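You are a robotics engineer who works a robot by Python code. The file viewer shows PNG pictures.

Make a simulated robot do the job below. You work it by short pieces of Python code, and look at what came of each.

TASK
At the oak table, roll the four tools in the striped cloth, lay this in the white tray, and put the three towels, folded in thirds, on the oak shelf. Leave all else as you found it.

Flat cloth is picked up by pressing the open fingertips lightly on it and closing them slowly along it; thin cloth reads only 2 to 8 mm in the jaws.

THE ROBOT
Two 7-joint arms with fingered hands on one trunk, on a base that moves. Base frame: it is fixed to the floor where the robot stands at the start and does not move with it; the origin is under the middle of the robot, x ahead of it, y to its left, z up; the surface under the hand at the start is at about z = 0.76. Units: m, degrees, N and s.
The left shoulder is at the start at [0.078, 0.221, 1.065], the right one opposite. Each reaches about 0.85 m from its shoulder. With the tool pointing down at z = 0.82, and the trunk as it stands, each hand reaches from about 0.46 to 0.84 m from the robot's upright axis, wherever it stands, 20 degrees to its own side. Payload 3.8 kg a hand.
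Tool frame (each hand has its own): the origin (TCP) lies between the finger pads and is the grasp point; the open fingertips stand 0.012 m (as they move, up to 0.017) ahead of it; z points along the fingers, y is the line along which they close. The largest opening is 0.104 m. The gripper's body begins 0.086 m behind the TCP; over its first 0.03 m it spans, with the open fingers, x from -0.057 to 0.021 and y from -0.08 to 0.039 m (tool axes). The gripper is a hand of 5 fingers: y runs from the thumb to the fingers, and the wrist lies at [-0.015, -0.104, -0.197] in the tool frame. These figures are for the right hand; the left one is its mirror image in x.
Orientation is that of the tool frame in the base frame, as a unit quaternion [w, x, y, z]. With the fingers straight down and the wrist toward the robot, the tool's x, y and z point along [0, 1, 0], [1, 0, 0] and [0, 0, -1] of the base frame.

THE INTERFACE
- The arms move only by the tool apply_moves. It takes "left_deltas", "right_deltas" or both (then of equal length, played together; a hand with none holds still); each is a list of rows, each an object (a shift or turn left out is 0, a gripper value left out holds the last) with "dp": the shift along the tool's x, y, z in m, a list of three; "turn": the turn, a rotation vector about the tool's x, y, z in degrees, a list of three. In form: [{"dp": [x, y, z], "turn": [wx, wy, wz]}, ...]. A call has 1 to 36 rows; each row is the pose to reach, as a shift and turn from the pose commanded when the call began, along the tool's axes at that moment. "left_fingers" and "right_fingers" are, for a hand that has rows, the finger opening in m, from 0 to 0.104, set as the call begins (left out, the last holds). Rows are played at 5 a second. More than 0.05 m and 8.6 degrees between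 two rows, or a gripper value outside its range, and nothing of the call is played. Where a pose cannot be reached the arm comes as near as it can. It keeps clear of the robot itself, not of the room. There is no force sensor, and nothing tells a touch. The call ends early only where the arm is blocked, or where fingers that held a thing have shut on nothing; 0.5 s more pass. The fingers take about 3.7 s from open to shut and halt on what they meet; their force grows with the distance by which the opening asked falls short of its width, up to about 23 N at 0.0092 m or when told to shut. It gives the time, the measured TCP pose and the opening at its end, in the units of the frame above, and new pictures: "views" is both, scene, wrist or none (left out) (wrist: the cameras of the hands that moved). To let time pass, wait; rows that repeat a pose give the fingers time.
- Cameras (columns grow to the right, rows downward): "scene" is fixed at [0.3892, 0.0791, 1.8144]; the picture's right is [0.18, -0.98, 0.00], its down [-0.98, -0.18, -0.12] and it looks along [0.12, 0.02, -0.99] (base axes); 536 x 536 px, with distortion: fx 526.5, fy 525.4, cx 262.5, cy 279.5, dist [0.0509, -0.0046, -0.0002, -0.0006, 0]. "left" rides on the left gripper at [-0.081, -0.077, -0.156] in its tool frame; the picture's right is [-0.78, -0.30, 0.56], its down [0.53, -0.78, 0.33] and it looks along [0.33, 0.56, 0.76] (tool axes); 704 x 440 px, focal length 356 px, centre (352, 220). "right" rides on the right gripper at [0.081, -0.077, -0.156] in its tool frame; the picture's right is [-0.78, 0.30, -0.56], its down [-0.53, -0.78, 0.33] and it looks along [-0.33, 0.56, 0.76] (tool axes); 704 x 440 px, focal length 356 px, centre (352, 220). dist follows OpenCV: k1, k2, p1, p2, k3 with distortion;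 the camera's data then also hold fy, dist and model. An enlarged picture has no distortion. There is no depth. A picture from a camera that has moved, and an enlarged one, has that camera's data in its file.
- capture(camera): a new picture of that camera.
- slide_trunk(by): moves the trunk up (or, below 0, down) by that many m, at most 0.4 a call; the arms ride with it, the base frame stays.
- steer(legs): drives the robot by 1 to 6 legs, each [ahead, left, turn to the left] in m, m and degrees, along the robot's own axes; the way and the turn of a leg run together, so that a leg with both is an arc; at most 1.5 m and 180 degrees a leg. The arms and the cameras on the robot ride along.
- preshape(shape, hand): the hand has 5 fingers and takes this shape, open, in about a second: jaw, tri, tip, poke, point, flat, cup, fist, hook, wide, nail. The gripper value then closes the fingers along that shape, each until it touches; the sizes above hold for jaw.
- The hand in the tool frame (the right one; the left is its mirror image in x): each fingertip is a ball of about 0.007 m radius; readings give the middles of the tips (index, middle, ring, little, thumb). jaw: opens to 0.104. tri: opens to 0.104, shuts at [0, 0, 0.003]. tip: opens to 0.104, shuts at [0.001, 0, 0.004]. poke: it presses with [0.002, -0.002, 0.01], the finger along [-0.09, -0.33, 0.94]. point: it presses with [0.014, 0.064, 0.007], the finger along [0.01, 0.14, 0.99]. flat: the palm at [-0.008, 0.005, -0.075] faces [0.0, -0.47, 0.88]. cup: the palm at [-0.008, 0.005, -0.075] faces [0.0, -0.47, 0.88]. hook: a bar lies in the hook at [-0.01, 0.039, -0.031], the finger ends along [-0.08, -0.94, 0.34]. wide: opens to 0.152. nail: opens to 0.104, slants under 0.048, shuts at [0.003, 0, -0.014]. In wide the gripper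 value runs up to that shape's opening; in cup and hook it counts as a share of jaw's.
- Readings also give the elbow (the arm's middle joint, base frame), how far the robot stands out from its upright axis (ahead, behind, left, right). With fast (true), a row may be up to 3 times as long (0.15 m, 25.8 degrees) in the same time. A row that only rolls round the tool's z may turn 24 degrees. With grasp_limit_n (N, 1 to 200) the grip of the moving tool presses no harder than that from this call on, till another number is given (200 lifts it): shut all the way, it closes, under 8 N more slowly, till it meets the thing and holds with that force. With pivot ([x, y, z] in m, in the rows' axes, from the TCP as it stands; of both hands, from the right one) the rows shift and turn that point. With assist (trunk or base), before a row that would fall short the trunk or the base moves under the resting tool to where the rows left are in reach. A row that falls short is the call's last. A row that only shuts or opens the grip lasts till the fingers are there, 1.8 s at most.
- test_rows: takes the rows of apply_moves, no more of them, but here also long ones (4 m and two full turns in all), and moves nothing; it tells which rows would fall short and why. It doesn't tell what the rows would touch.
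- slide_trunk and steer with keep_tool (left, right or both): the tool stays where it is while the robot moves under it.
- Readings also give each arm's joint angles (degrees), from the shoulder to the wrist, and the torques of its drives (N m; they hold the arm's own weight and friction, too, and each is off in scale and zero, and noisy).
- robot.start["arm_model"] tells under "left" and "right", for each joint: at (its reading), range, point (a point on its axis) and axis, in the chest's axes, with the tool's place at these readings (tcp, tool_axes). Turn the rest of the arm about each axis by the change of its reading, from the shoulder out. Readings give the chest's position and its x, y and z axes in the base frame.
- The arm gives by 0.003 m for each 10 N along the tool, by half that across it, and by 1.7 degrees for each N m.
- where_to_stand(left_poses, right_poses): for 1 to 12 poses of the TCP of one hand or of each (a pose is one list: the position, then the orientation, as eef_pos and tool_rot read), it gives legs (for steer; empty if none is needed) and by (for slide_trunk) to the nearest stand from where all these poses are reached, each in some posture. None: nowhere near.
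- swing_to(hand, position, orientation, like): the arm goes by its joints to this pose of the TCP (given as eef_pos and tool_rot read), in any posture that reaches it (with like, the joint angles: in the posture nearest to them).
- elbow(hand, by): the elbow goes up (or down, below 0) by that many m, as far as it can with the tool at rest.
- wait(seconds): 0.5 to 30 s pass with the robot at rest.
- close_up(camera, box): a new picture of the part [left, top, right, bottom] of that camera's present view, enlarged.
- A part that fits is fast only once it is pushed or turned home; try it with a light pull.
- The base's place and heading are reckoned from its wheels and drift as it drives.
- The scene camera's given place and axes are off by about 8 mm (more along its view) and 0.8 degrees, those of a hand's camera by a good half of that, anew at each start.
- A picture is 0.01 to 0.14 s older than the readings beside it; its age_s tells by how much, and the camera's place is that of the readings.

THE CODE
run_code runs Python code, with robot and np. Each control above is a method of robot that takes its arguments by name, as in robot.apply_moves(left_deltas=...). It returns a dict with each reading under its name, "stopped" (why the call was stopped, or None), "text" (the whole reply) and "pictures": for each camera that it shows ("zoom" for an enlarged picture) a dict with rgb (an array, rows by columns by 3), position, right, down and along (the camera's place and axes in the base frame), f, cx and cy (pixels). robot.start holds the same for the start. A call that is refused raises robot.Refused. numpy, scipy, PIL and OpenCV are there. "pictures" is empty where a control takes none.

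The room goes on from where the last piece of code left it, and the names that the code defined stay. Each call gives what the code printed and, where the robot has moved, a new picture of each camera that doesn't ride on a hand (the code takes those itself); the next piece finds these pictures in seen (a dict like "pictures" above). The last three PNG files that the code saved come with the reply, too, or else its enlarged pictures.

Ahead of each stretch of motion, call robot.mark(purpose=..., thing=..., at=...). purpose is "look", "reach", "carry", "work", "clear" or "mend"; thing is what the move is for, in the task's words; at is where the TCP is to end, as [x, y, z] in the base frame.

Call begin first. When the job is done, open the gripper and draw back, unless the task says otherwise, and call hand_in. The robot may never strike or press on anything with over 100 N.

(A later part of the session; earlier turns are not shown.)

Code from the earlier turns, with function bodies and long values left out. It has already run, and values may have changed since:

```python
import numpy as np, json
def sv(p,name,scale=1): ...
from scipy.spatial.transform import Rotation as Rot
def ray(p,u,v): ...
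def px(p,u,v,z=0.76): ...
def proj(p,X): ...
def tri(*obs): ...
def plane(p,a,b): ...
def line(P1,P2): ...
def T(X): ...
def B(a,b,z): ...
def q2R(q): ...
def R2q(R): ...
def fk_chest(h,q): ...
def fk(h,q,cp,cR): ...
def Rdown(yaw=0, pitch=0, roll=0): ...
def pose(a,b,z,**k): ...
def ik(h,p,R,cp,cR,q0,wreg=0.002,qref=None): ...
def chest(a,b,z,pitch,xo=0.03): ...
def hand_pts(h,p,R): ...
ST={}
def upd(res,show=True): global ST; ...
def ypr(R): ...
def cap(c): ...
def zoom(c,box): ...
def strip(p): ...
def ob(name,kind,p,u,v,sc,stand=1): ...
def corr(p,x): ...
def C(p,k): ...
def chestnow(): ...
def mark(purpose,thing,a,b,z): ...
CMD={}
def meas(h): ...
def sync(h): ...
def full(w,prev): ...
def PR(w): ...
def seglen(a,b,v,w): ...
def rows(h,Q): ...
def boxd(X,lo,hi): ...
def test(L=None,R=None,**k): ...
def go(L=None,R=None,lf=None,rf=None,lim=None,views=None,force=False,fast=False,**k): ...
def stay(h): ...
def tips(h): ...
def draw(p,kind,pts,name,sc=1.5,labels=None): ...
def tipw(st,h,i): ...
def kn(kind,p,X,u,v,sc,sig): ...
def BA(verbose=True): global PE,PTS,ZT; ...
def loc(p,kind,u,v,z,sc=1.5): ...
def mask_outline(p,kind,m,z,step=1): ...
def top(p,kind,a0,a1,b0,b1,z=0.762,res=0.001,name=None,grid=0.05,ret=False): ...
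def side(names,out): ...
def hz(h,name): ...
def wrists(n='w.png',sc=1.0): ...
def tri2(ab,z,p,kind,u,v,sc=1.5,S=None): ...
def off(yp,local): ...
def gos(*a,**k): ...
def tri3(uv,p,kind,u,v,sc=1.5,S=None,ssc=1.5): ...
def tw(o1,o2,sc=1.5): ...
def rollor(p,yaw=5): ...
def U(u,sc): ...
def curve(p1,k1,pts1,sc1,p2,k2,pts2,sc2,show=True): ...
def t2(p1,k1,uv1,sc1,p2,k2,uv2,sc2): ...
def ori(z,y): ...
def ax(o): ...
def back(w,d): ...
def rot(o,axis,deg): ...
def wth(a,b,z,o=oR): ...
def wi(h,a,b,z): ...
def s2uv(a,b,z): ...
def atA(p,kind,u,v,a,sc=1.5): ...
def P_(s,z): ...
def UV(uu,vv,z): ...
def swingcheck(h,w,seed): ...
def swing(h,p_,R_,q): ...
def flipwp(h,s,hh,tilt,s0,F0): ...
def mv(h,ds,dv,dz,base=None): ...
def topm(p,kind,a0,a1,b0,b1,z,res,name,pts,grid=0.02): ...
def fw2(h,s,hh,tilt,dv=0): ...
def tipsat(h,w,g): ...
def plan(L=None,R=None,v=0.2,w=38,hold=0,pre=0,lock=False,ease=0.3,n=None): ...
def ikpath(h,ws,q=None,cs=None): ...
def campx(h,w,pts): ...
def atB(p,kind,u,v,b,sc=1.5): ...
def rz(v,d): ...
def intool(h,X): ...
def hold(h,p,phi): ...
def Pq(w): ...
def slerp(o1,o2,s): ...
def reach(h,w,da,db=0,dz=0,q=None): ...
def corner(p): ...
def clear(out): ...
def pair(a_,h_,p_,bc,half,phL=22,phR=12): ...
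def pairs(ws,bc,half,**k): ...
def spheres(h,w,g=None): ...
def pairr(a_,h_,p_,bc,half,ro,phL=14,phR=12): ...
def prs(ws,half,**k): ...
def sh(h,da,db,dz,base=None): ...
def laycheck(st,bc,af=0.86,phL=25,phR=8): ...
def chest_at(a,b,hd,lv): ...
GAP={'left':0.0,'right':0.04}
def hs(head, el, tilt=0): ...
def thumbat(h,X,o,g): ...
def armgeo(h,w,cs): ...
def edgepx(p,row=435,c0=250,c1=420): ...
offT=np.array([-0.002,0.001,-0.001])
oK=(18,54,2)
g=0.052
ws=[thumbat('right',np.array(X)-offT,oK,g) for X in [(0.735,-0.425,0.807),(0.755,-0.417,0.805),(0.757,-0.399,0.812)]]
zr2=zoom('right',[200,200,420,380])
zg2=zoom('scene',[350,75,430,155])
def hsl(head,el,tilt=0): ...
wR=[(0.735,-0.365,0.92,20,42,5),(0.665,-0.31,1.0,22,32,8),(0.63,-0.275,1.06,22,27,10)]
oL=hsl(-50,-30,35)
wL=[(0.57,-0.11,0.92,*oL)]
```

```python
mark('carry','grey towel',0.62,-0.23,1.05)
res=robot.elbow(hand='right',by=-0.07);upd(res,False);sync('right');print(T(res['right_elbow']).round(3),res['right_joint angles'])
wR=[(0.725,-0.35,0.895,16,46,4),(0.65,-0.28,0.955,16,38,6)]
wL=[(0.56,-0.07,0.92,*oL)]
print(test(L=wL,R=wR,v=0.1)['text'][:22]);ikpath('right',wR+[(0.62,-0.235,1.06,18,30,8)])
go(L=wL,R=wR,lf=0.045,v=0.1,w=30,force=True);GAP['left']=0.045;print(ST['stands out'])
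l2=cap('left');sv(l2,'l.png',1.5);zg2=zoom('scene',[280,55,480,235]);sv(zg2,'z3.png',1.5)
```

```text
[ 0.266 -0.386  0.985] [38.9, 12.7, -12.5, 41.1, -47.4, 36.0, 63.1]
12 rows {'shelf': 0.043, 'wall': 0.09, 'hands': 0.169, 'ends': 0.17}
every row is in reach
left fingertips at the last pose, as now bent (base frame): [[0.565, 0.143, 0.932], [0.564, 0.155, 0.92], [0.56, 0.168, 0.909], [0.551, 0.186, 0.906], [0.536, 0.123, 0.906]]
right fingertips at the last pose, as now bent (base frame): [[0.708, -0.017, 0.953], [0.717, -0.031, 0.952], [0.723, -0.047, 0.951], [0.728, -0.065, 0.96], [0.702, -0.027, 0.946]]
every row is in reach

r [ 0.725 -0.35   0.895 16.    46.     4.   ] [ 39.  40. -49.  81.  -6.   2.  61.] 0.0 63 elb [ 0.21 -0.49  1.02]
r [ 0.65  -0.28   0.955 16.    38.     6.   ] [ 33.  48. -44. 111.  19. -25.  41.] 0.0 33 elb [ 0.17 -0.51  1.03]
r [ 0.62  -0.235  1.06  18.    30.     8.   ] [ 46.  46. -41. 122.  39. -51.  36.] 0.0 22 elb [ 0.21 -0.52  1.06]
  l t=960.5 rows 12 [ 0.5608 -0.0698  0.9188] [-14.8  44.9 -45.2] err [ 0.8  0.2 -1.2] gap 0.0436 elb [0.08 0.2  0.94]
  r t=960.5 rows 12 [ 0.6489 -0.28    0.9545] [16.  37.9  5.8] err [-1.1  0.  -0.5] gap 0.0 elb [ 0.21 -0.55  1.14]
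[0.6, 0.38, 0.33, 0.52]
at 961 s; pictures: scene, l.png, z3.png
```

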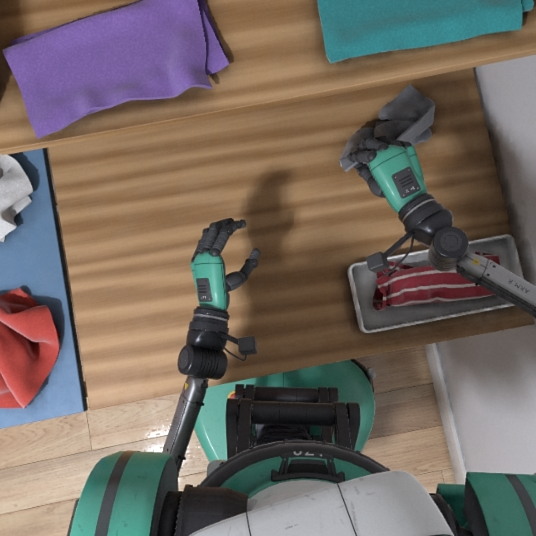

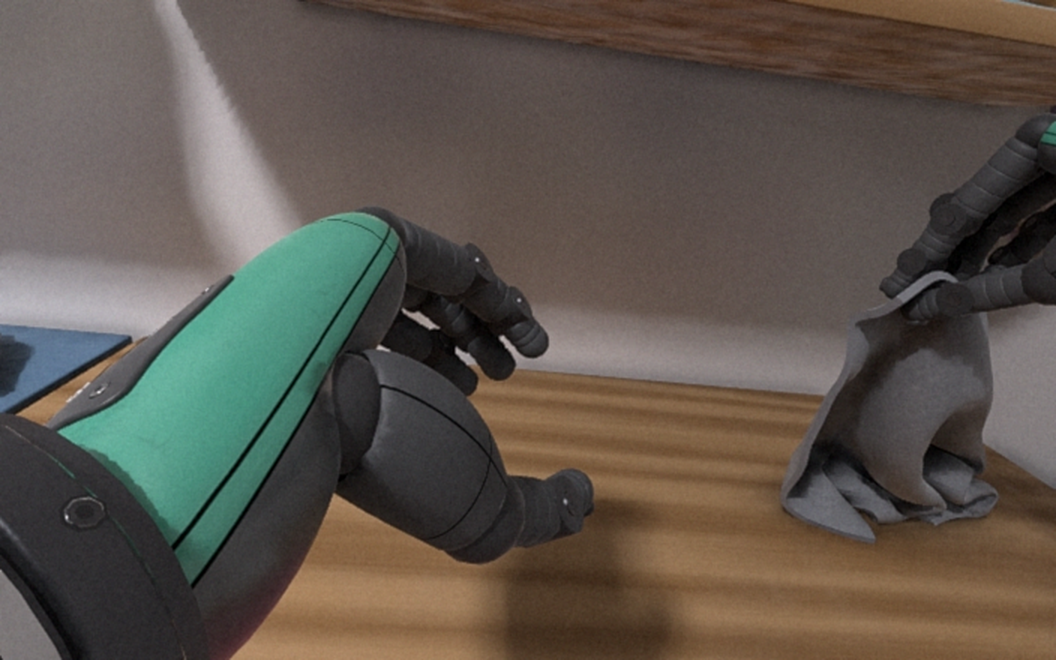

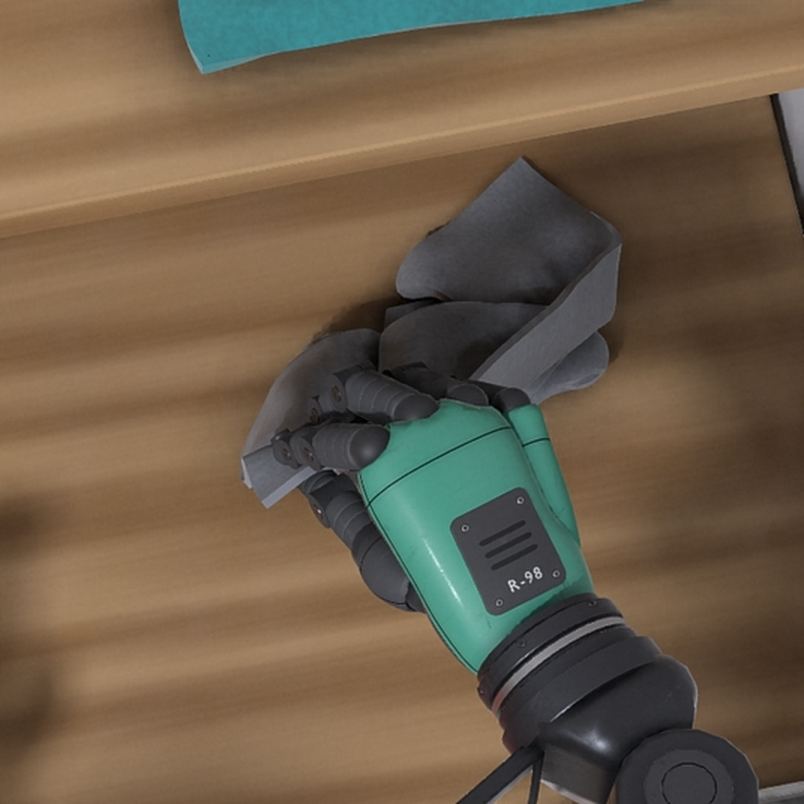

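```python
mark('carry','grey towel',0.64,-0.185,0.955)
res=robot.steer(legs=[[-0.032,0.09,0]]);upd(res);sync('left');sync('right')
x,y,hd=res['robot x, y, heading'];print(T([x,y,0]),hd-21.2,res['stands out'],res['chest position'])
l2=cap('left');sv(l2,'l.png',1.5)
```

```text
t 962.8 stopped None
  left T [0.5497 0.0257 0.9191] ypr [-14.8  44.9 -45.2] gap 0.0436 q [-26.6, 8.2, -14.9, 129.4, -37.0, -15.9, 81.4] elb [0.07 0.3  0.94]
  right T [ 0.638  -0.1841  0.9549] ypr [16.  37.9  5.8] gap 0.0 q [72.5, 58.0, -91.8, 110.9, -15.1, -24.1, 98.9] elb [ 0.2  -0.46  1.14]
[0.1058 0.0304 0.    ] -13.2 [0.6, 0.39, 0.35, 0.52] [0.0814, 0.066, 1.2094]
at 963 s; pictures: scene, l.png
```

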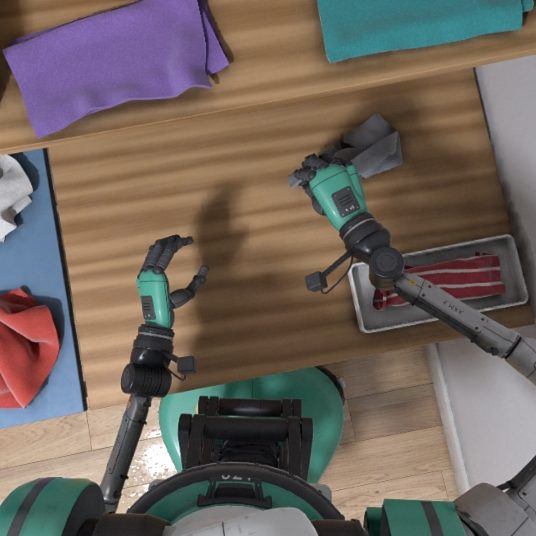

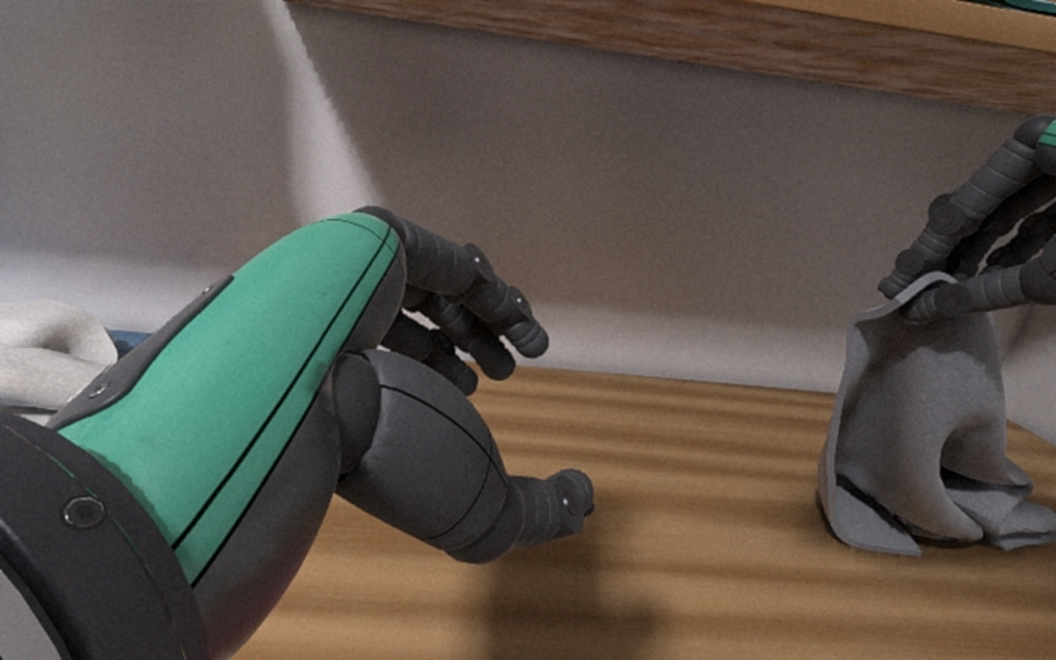

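```python
wR=[(0.62,-0.155,1.07,16,30,8)]
print(test(R=wR,v=0.1)['text'][:22])
mark('carry','grey towel',*wR[0][:3])
go(R=wR,v=0.09,force=True);print(ST['stands out'])
l2=cap('left');sv(l2,'l.png',1.5);zg2=zoom('scene',[240,95,420,235]);sv(zg2,'z3.png',1.5);p2=cap('right');sv(p2,'r.png',1.5)
```

```text
8 rows {'shelf': 0.044, 'wall': 0.27, 'hands': 0.168, 'ends': 0.316}
every row is in reach
right fingertips at the last pose, as now bent (base frame): [[0.636, 0.087, 1.068], [0.644, 0.073, 1.065], [0.651, 0.058, 1.065], [0.657, 0.041, 1.074], [0.629, 0.077, 1.061]]
every row is in reach

  r t=965.7 rows 9 [ 0.6189 -0.1556  1.07  ] [16.1 30.1  8.1] err [-1.1 -0.6  0. ] gap 0.0 elb [ 0.21 -0.46  1.23]
[0.58, 0.39, 0.35, 0.52]
at 967 s; pictures: scene, l.png, z3.png, r.png
```

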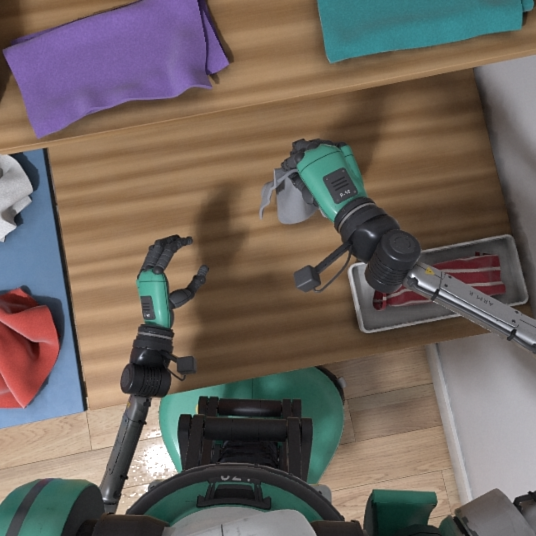

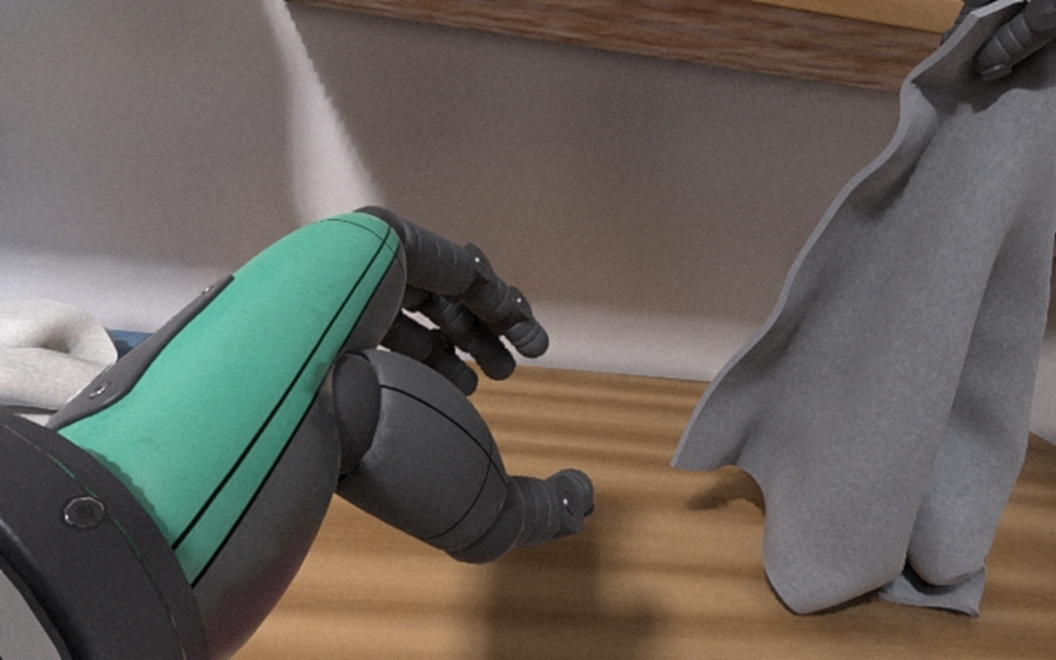

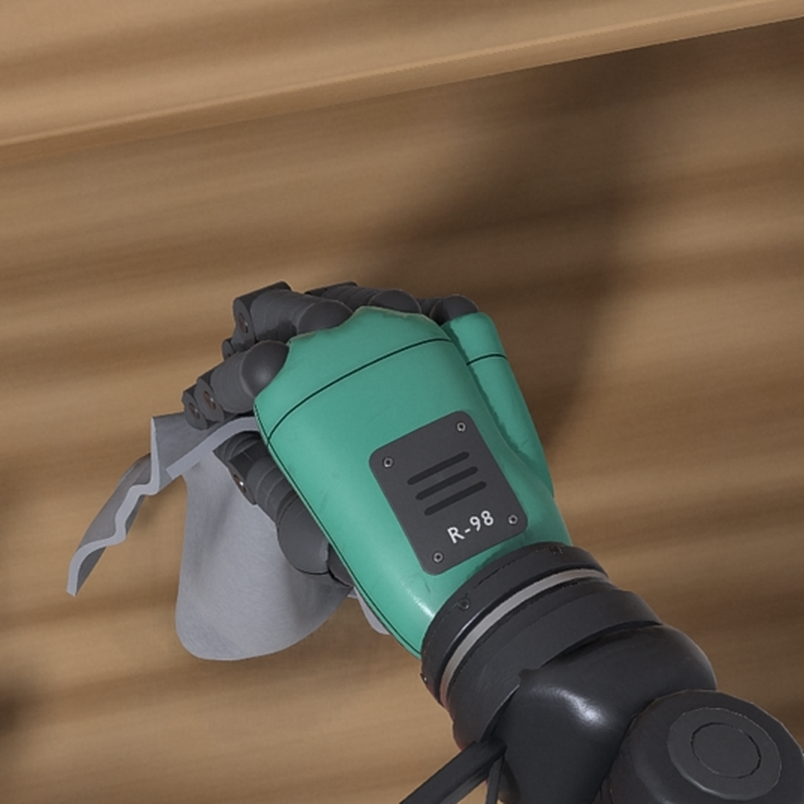

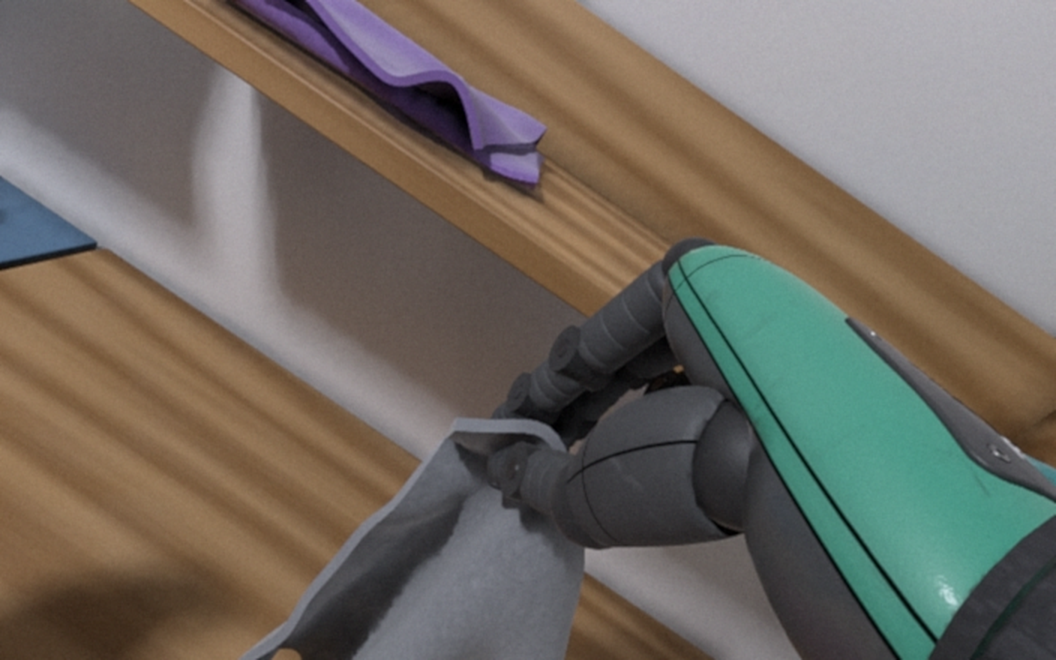

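```python
print('K2',t2(l2,'left',(673,466),1.5,zg2,'scene',(70,594),1.5))
print('short');curve(l2,'left',[(690,425),(712,388),(745,350),(775,315),(800,258),(845,195),(893,142)],1.5,zg2,'scene',[(70,594),(74,566),(88,547),(118,535),(120,518),(135,492),(156,488),(154,420)],1.5)
print('long');curve(l2,'left',[(700,470),(730,466),(755,480)],1.5,zg2,'scene',[(72,594),(85,560),(100,510),(125,475),(150,453)],1.5)
for uv in [(700,470),(730,466),(760,490)]:print(uv,[atB(l2,'left',*uv,b_).round(3) for b_ in (-0.10,-0.11,-0.12)])
print('K1 tip',t2(p2,'right',(455,425),1.5,zg2,'scene',(170,472),1.5))
```

```text
K2 (array([ 0.6343, -0.0867,  0.8371]), 0.0132)
short
(690, 425) [ 0.6384 -0.0913  0.863 ] 0.0116 [ 74. 566.]
(712, 388) [ 0.6291 -0.0917  0.8922] 0.0096 [ 74. 568.]
(745, 350) [ 0.6202 -0.0946  0.9199] 0.0054 [ 74. 568.]
(775, 315) [ 0.6132 -0.0968  0.9425] 0.002 [ 74. 566.]
(800, 258) [ 0.6055 -0.0959  0.972 ] 0.0018 [ 74. 566.]
(845, 195) [ 0.5872 -0.0929  1.0017] 0.0 [ 70. 594.]
(893, 142) [ 0.6123 -0.125   1.0242] 0.0 [145. 490.]
long
(700, 470) [ 0.6679 -0.1136  0.8152] 0.0055 [ 98. 515.]
(730, 466) [ 0.6821 -0.1359  0.8124] 0.0 [130. 471.]
(755, 480) [ 0.6865 -0.152   0.8025] 0.0067 [150. 453.]
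(700, 470) [array([ 0.655, -0.1  ,  0.827]), array([ 0.673, -0.11 ,  0.815]), array([ 0.691, -0.12 ,  0.802])]
(730, 466) [array([ 0.625, -0.1  ,  0.851]), array([ 0.641, -0.11 ,  0.84 ]), array([ 0.657, -0.12 ,  0.829])]
(760, 490) [array([ 0.594, -0.1  ,  0.858]), array([ 0.608, -0.11 ,  0.847]), array([ 0.622, -0.12 ,  0.837])]
K1 tip (array([ 0.6032, -0.1313,  1.0714]), 0.0003)
at 967 s; pictures: none, as the robot has not moved
```

```python
oL=hsl(-38,-24,14);w=(0.594,-0.058,0.882,*oL)
print(np.round(oL),test(L=[w],v=0.1)['text'][:22])
mark('reach','second corner of the grey towel',0.649,-0.104,0.855)
go(L=[w],v=0.09,w=28,force=True)
l3=cap('left');sv(l3,'l.png',1.5);zg3=zoom('scene',[220,150,320,250]);sv(zg3,'z3.png',1.5)
```

```text
7 rows {'shelf': 0.168, 'wall': 0.301, 'hands': 0.135, 'ends': 0.284}
every row is in reach
left fingertips at the last pose, as now bent (base frame): [[0.591, 0.183, 0.892], [0.586, 0.188, 0.877], [0.579, 0.196, 0.863], [0.563, 0.206, 0.856], [0.567, 0.132, 0.874]]
[ 20.  29. -62.] every row is in reach

  l t=973.1 rows 8 [ 0.5938 -0.0594  0.8825] [ 20.   29.  -62.2] err [-0.2 -1.4  0.5] gap 0.0436 elb [0.21 0.27 0.92]
at 974 s; pictures: scene, l.png, z3.png
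```

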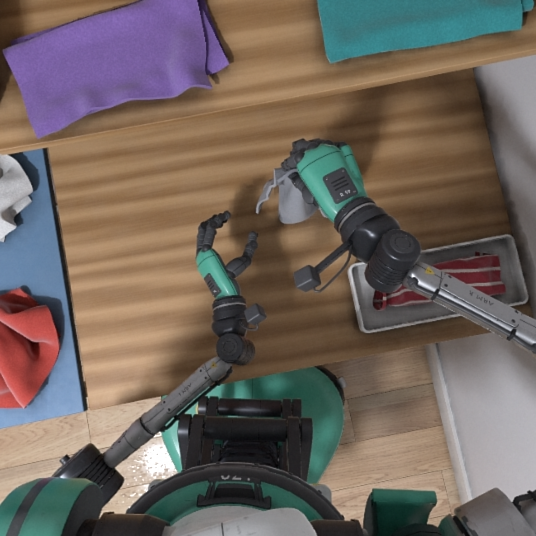

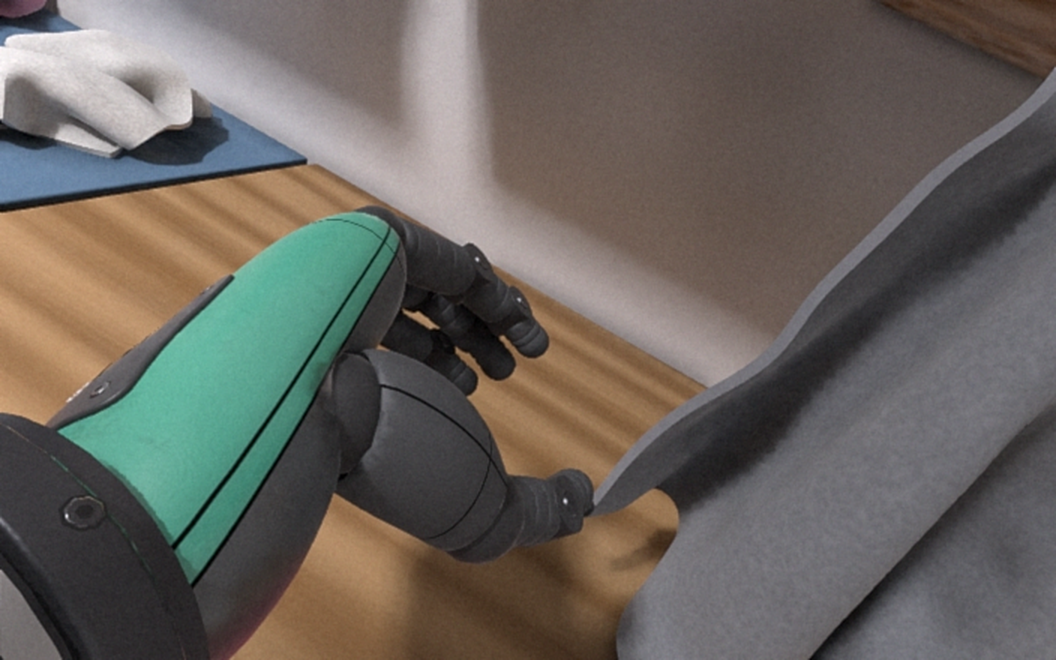

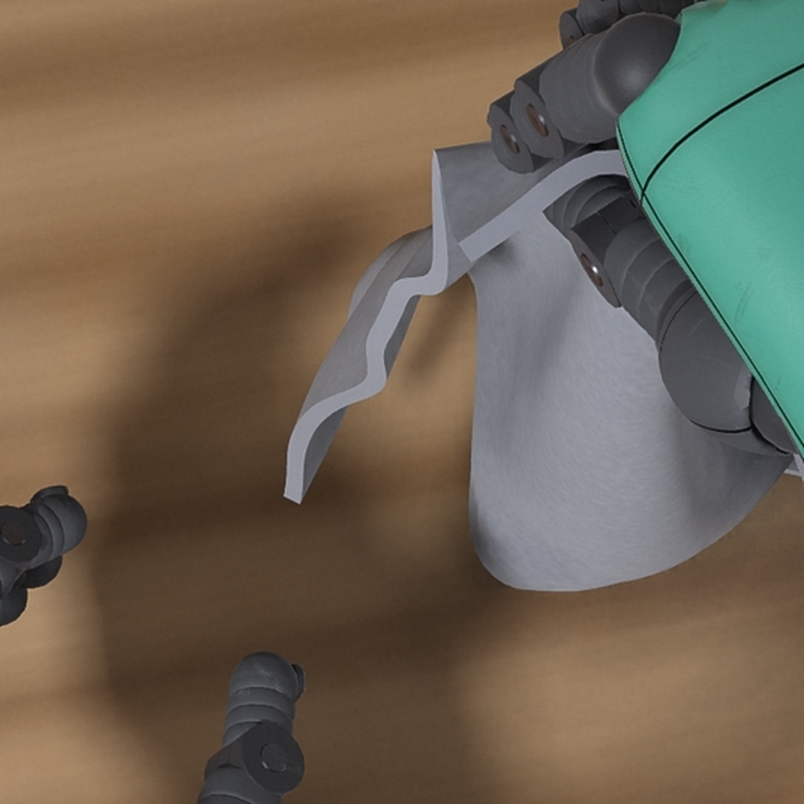

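```python
l4=cap('left');zg4=zoom('scene',[220,150,320,250]);zl=zoom('left',[330,250,500,380]);sv(zl,'z1.png',1.5);sv(zg4,'z3.png',1.5)
th_=t2(l3,'left',(572,487),1.5,zg3,'scene',(261,683),1.5);ix=t2(l3,'left',(532,341),1.5,zg3,'scene',(58,522),1.5)
print(th_,ix,tipsat('left',meas('left'),0.0436)[[4,0]].round(4))
print('K2',t2(l3,'left',(594,510),1.5,zg3,'scene',(292,500),1.5), t2(l3,'left',(594,510),1.5,l2,'left',(673,466),1.5))
```

```text
(array([ 0.5691, -0.081 ,  0.8828]), 0.0) (array([ 0.6114, -0.0447,  0.8974]), 0.0008) [[ 0.5766 -0.0813  0.8748]
 [ 0.6171 -0.044   0.8927]]
K2 (array([ 0.62  , -0.0994,  0.834 ]), 0.0015) (array([ 0.6773, -0.1042,  0.7992]), 0.0141)
at 974 s; pictures: z1.png, z3.png
```

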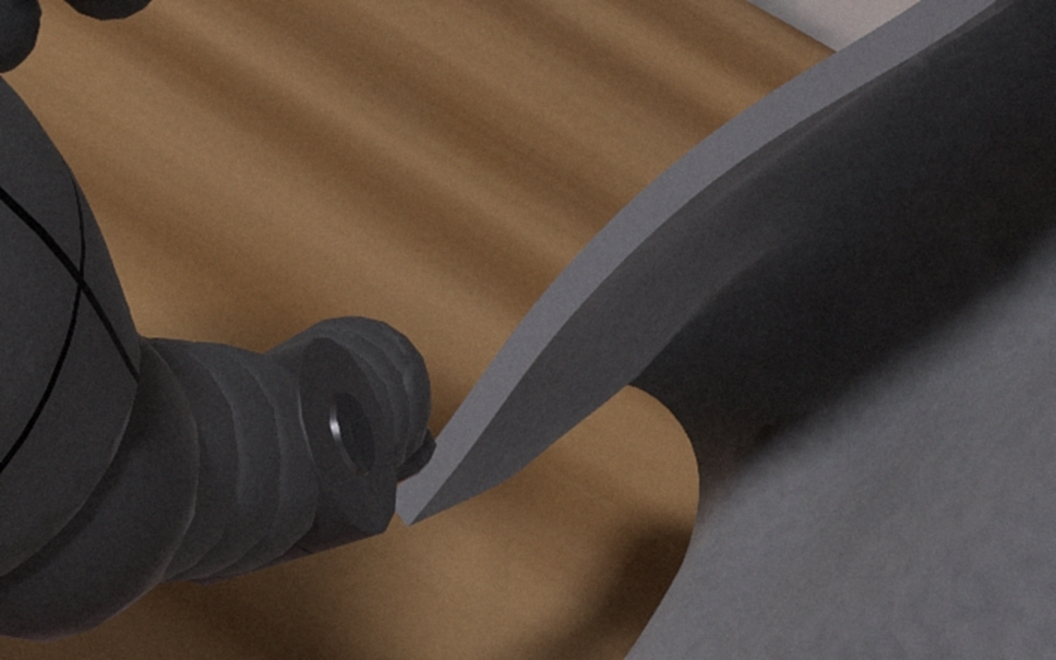

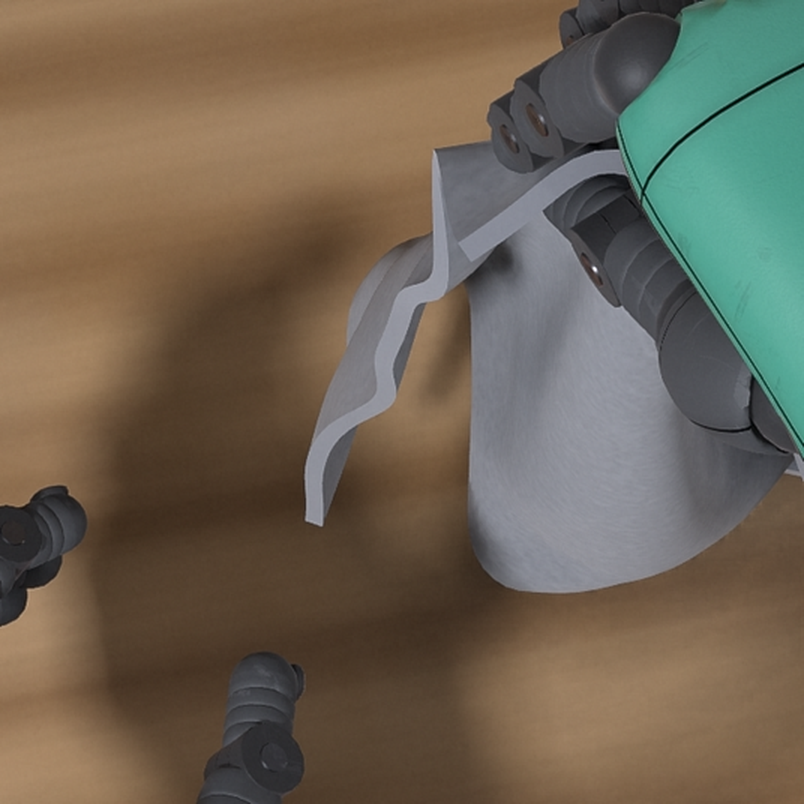

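```python
oL=hsl(-34,-24,10)
ws=[(0.607,-0.093,0.868,*oL),(0.646,-0.117,0.851,*oL)]
print(test(L=ws,v=0.06)['text'][:22])
go(L=ws,v=0.06,force=True)
zg4=zoom('scene',[230,150,330,250]);zl=zoom('left',[280,210,480,380]);sv(zl,'z1.png',1.5);sv(zg4,'z3.png',1.5)
```

```text
9 rows {'shelf': 0.187, 'wall': 0.252, 'hands': 0.105, 'ends': 0.338}
every row is in reach
left fingertips at the last pose, as now bent (base frame): [[0.659, 0.148, 0.859], [0.653, 0.153, 0.844], [0.645, 0.159, 0.83], [0.628, 0.167, 0.822], [0.639, 0.094, 0.845]]
every row is in reach

  l t=976.4 rows 9 [ 0.6463 -0.1179  0.8501] [ 32.1  21.9 -63.9] err [ 0.3 -0.9 -0.9] gap 0.0436 elb [0.26 0.19 0.93]
at 977 s; pictures: scene, z1.png, z3.png
```

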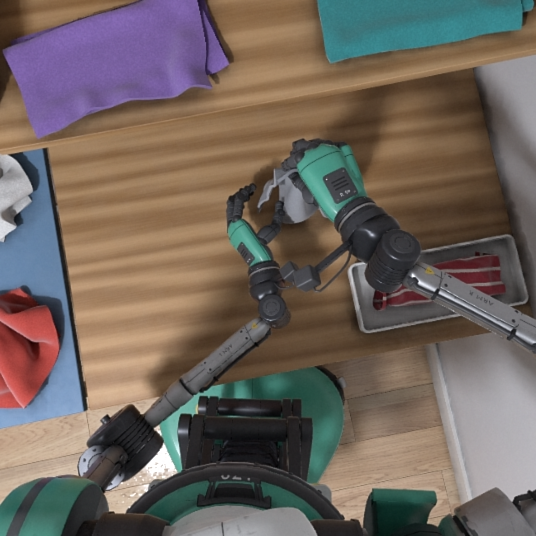

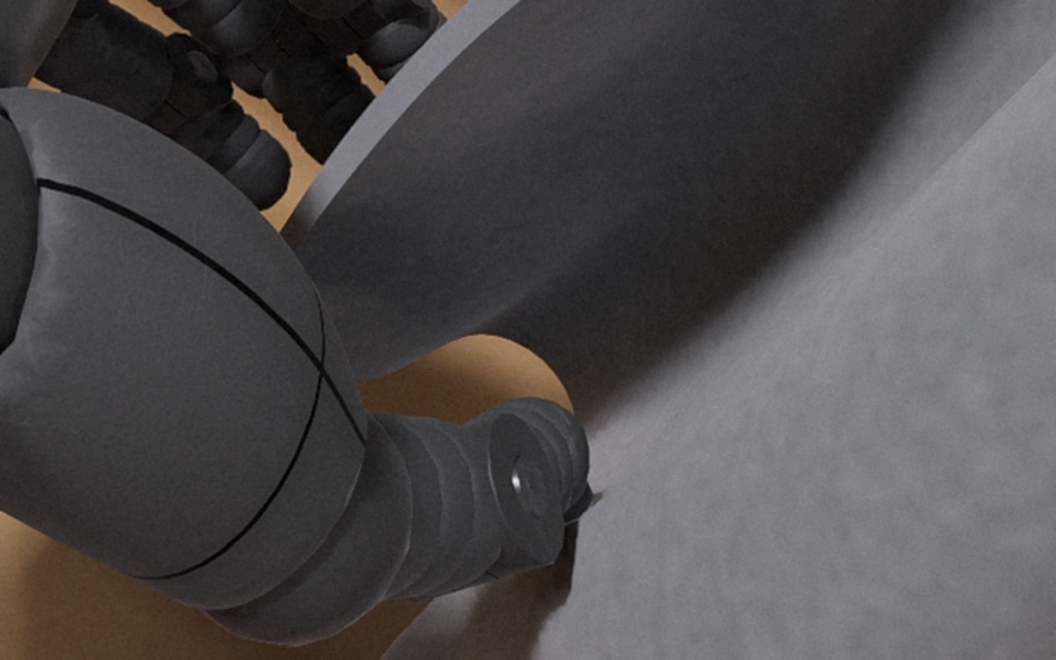

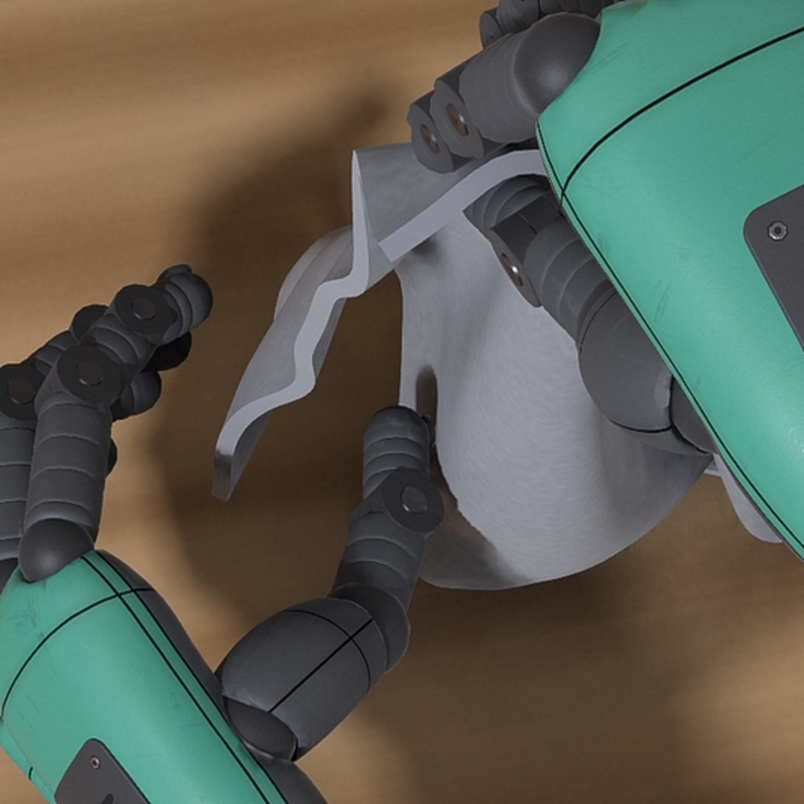

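```python
def onplane(h,p,u,v,y0,sc=1.5):
    q=C(p,h);c=np.array(q['position']);X=B(*loc(p,h,u,v,T(c)[2]-0.01,sc));d=X-c
    R=q2R(ST[h+'_tool_rot']);p0=np.array(ST[h+'_eef_pos']);cl=R.T@(c-p0);dl=R.T@d
    return (cl+dl*(y0-cl[1])/dl[1]).round(3)
for y0 in (0.0,0.005,0.01):
    print(y0,'long',[onplane('left',zl,*uv,y0) for uv in [(362,380),(420,355),(475,335)]],'short',[onplane('left',zl,*uv,y0) for uv in [(290,245),(380,110),(500,10)]])
```

```text
0.0 long [array([0.031, 0.   , 0.023]), array([0.022, 0.   , 0.027]), array([0.014, 0.   , 0.031])] short [array([ 0.007,  0.   , -0.023]), array([-0.018,  0.   , -0.036]), array([-0.037,  0.   , -0.038])]
0.005 long [array([0.038, 0.005, 0.034]), array([0.028, 0.005, 0.038]), array([0.019, 0.005, 0.043])] short [array([ 0.012,  0.005, -0.014]), array([-0.014,  0.005, -0.028]), array([-0.034,  0.005, -0.031])]
0.01 long [array([0.044, 0.01 , 0.045]), array([0.034, 0.01 , 0.049]), array([0.025, 0.01 , 0.054])] short [array([ 0.018,  0.01 , -0.006]), array([-0.011,  0.01 , -0.021]), array([-0.032,  0.01 , -0.024])]
at 977 s; pictures: none, as the robot has not moved
```

```python
go(L=[sh('left',0.001,0.001,-0.003)],lf=0.0,lim=18,n=3,hold=5,force=True);GAP['left']=0.0
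zg4=zoom('scene',[230,150,330,250]);zl=zoom('left',[280,210,480,380]);sv(zl,'z1.png',1.5);sv(zg4,'z3.png',1.5)
```

```text
l t=980.9 rows 8 [ 0.6472 -0.1171  0.848 ] [ 32.1  21.9 -63.9] err [ 0.2 -1.1  0. ] gap 0.0 elb [0.27 0.19 0.93]
at 981 s; pictures: scene, z1.png, z3.png
```

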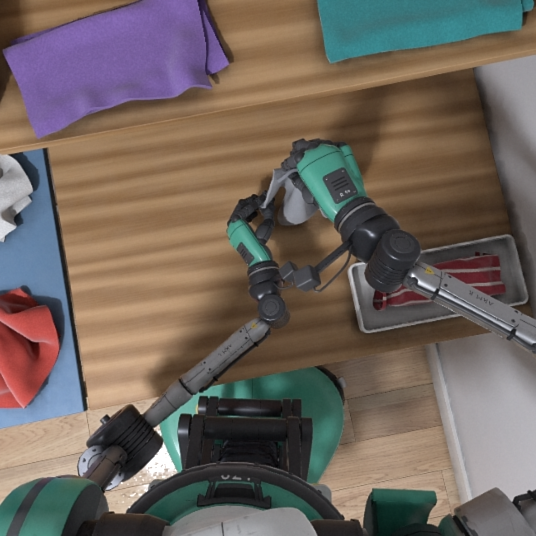

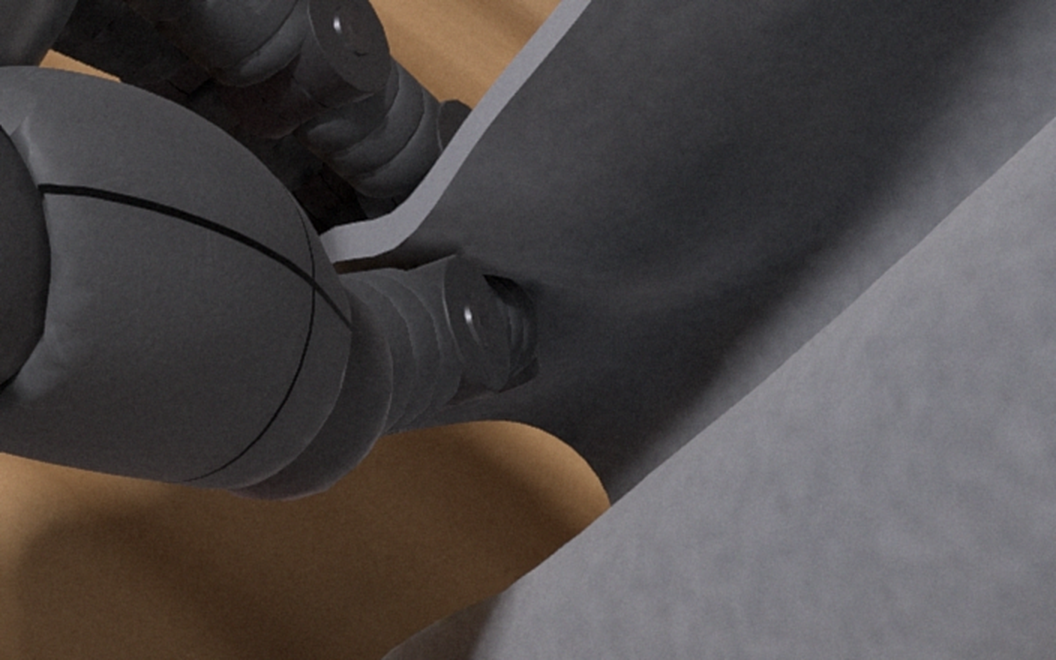

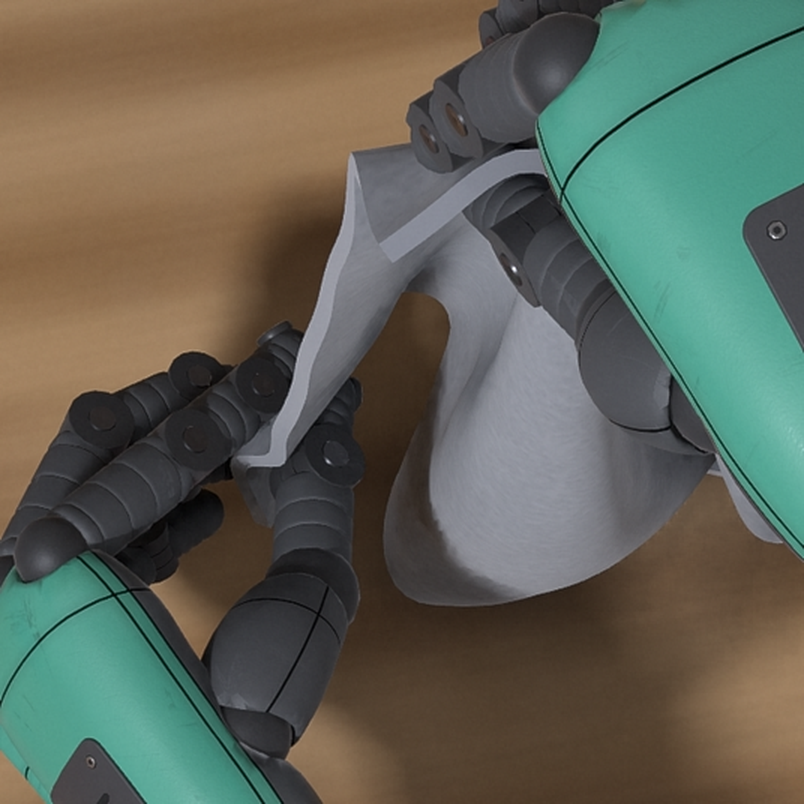

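```python
hL=hold('left',45,15);hR=hold('right',42,30);print(np.round(hL),np.round(hR))
o0L=CMD['left'][3:];o0R=CMD['right'][3:]
def mix(o1,o2,t):
    R1=Rot.from_matrix(Rdown(*o1));R2=Rot.from_matrix(Rdown(*o2));return tuple(ypr((R1*Rot.from_rotvec((R1.inv()*R2).as_rotvec()*t)).as_matrix()))
wL=[];wR=[]
for t,ang in [(0.3,35),(0.65,64),(1,90)]:
    pr_=np.array([0.62,-0.155,1.07])*(1-t)+np.array([0.62,-0.27,1.19])*t
    d=np.array([0.025*(1-t),0.216*np.sin(np.radians(ang)),-0.216*np.cos(np.radians(ang))])
    wR.append((*pr_,*mix(o0R,hR,t)));wL.append((*(pr_+d),*mix(o0L,hL,t)))
print(test(L=wL,R=wR,v=0.13,lock=True)['text'][:22]);print([np.round(armgeo('right',w,chestnow()),2) for w in wR])
mark('carry','grey towel',0.62,-0.16,1.19)
go(L=wL,R=wR,v=0.13,w=30,lock=True,force=True);print(ST['stands out'])
robot.wait(seconds=1)
p1=cap('right');l1=cap('left');sv(p1,'r.png',1.5);sv(l1,'l.png',1.5);z4=zoom('scene',[190,80,450,300]);sv(z4,'z3.png',1.5)
```

```text
[-11.  46. -11.] [21. 46. 22.]
16 rows {'shelf': 0.053, 'wall': 0.179, 'hands': 0.108, 'ends': 0.228}
every row is in reach
left fingertips at the last pose, as now bent (base frame): [[0.603, 0.166, 1.189], [0.601, 0.182, 1.187], [0.593, 0.199, 1.185], [0.582, 0.214, 1.191], [0.594, 0.17, 1.179]]
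right fingertips at the last pose, as now bent (base frame): [[0.677, -0.02, 1.191], [0.686, -0.033, 1.184], [0.693, -0.047, 1.179], [0.7, -0.066, 1.181], [0.671, -0.027, 1.181]]
every row is in reach

[array([ 0.36, -0.47]), array([ 0.38, -0.48]), array([ 0.39, -0.48])]
  l t=984.9 rows 16 [ 0.6197 -0.0558  1.1893] [-10.5  45.8 -10.6] err [-0.3 -1.8 -0.7] gap 0.0 elb [0.41 0.24 1.01]
  r t=984.9 rows 16 [ 0.6195 -0.271   1.1895] [21.2 45.7 21.7] err [-0.5 -1.  -0.5] gap 0.0 elb [ 0.12 -0.47  1.3 ]
[0.6, 0.39, 0.35, 0.56]
at 987 s; pictures: scene, r.png, l.png, z3.png
```

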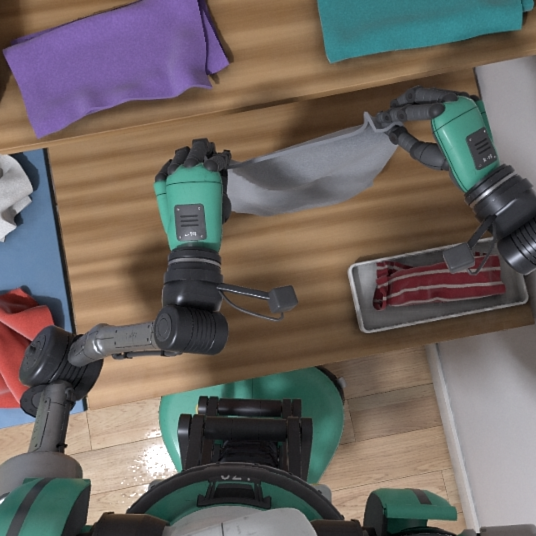

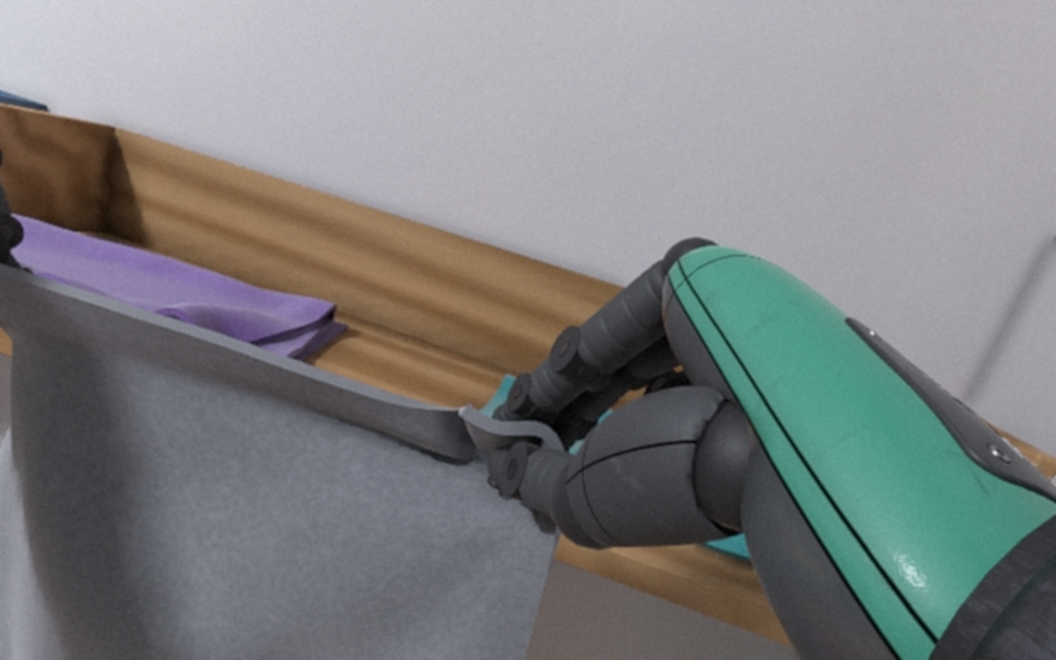

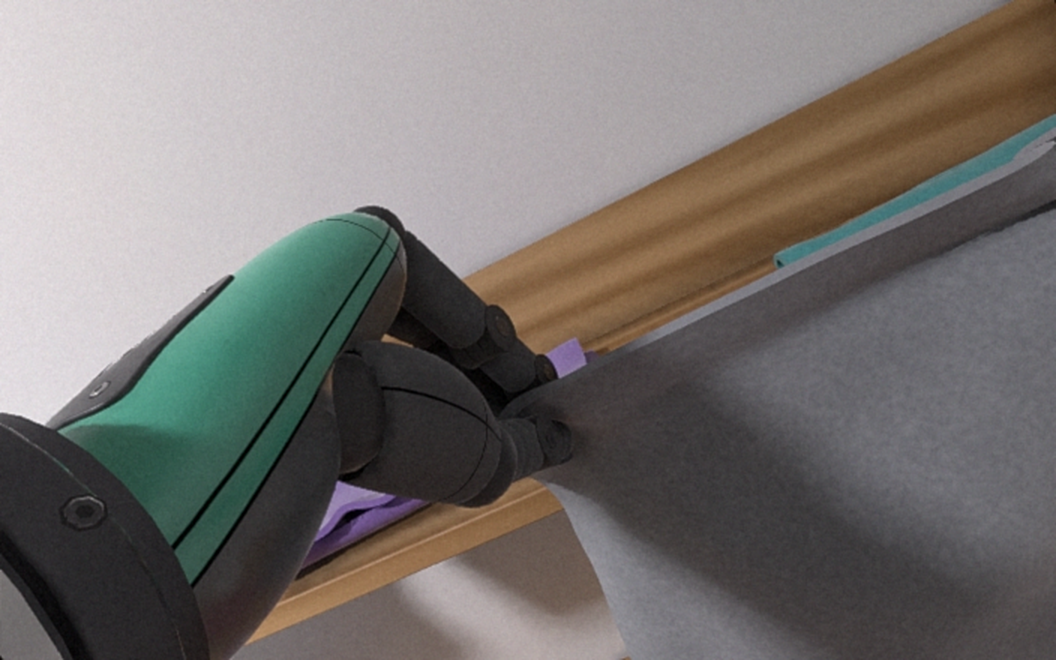

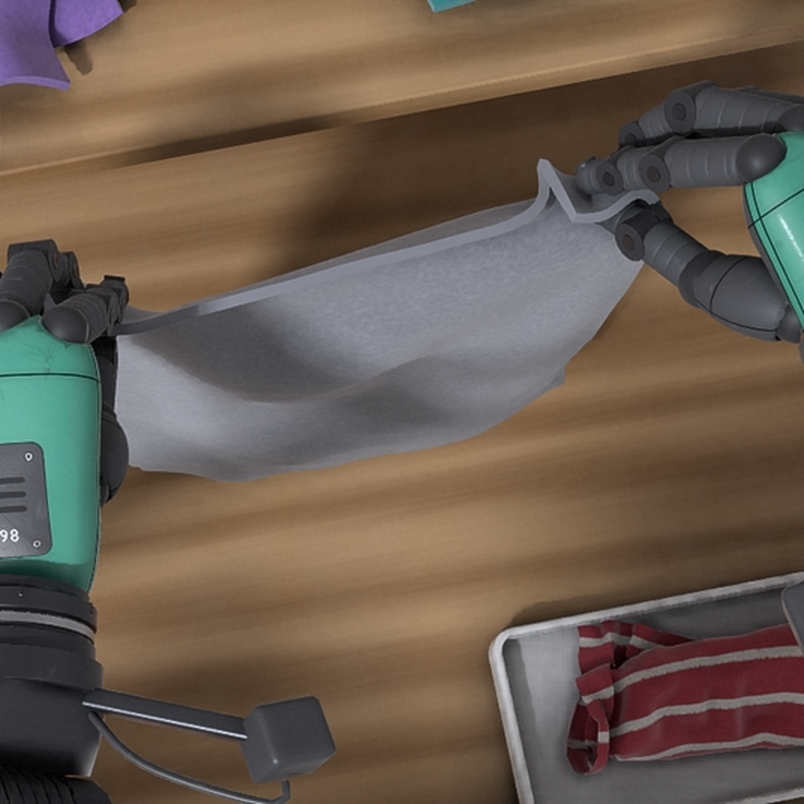

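```python
half=0.114;bc=-0.238;PH=dict(phL=14,phR=22)
key=[(0.63,0.46,60),(0.88,0.45,68),(0.885,0.41,68),(0.735,0.28,50),(0.885,0.145,53),(0.76,0.05,38)]
for st in [(0.108,0.0,-4),(0.108,-0.01,-2),(0.11,-0.02,-5)]:
    cs=chest_at(*st,'hi');P=prs([(*k,bc,0) for k in key],half,**PH)
    print(st,'R d',np.round([armgeo('right',w,cs) for w in P['R']],3).T,'L d',np.round([armgeo('left',w,cs)[0] for w in P['L']],3))
mark('carry','grey towel',0.62,-0.163,1.355)
res=robot.slide_trunk(by=0.168);upd(res);sync('left');sync('right');print(res['stands out'],res['chest position'],res['trunk travel left (down, up)'])
```

```text
(0.108, 0.0, -4) R d [[ 0.436  0.635  0.63   0.485  0.625  0.532]
 [-0.509 -0.325 -0.325 -0.494 -0.324 -0.469]] L d [0.447 0.625 0.62  0.485 0.614 0.528]
(0.108, -0.01, -2) R d [[ 0.426  0.624  0.62   0.474  0.614  0.521]
 [-0.52  -0.33  -0.354 -0.506 -0.375 -0.482]] L d [0.446 0.627 0.622 0.486 0.616 0.53 ]
(0.11, -0.02, -5) R d [[ 0.428  0.63   0.626  0.478  0.62   0.526]
 [-0.528 -0.335 -0.335 -0.511 -0.358 -0.486]] L d [0.431 0.611 0.606 0.469 0.6   0.513]
t 990.0 stopped None
  left T [ 0.6201 -0.0559  1.3565] ypr [-10.6  46.  -10.6] gap 0.0 q [30.8, -3.6, -31.0, 124.5, -27.8, -79.0, 34.4] elb [0.32 0.17 1.14]
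  right T [ 0.6196 -0.2716  1.3566] ypr [21.3 46.2 21.5] gap 0.0 q [131.4, 67.0, -133.8, 107.1, 47.0, 4.5, 77.2] elb [ 0.12 -0.47  1.45]
[0.6, 0.39, 0.35, 0.56] [0.0586, 0.0612, 1.3788] [-0.449, 0.007]
at 990 s; pictures: scene
```

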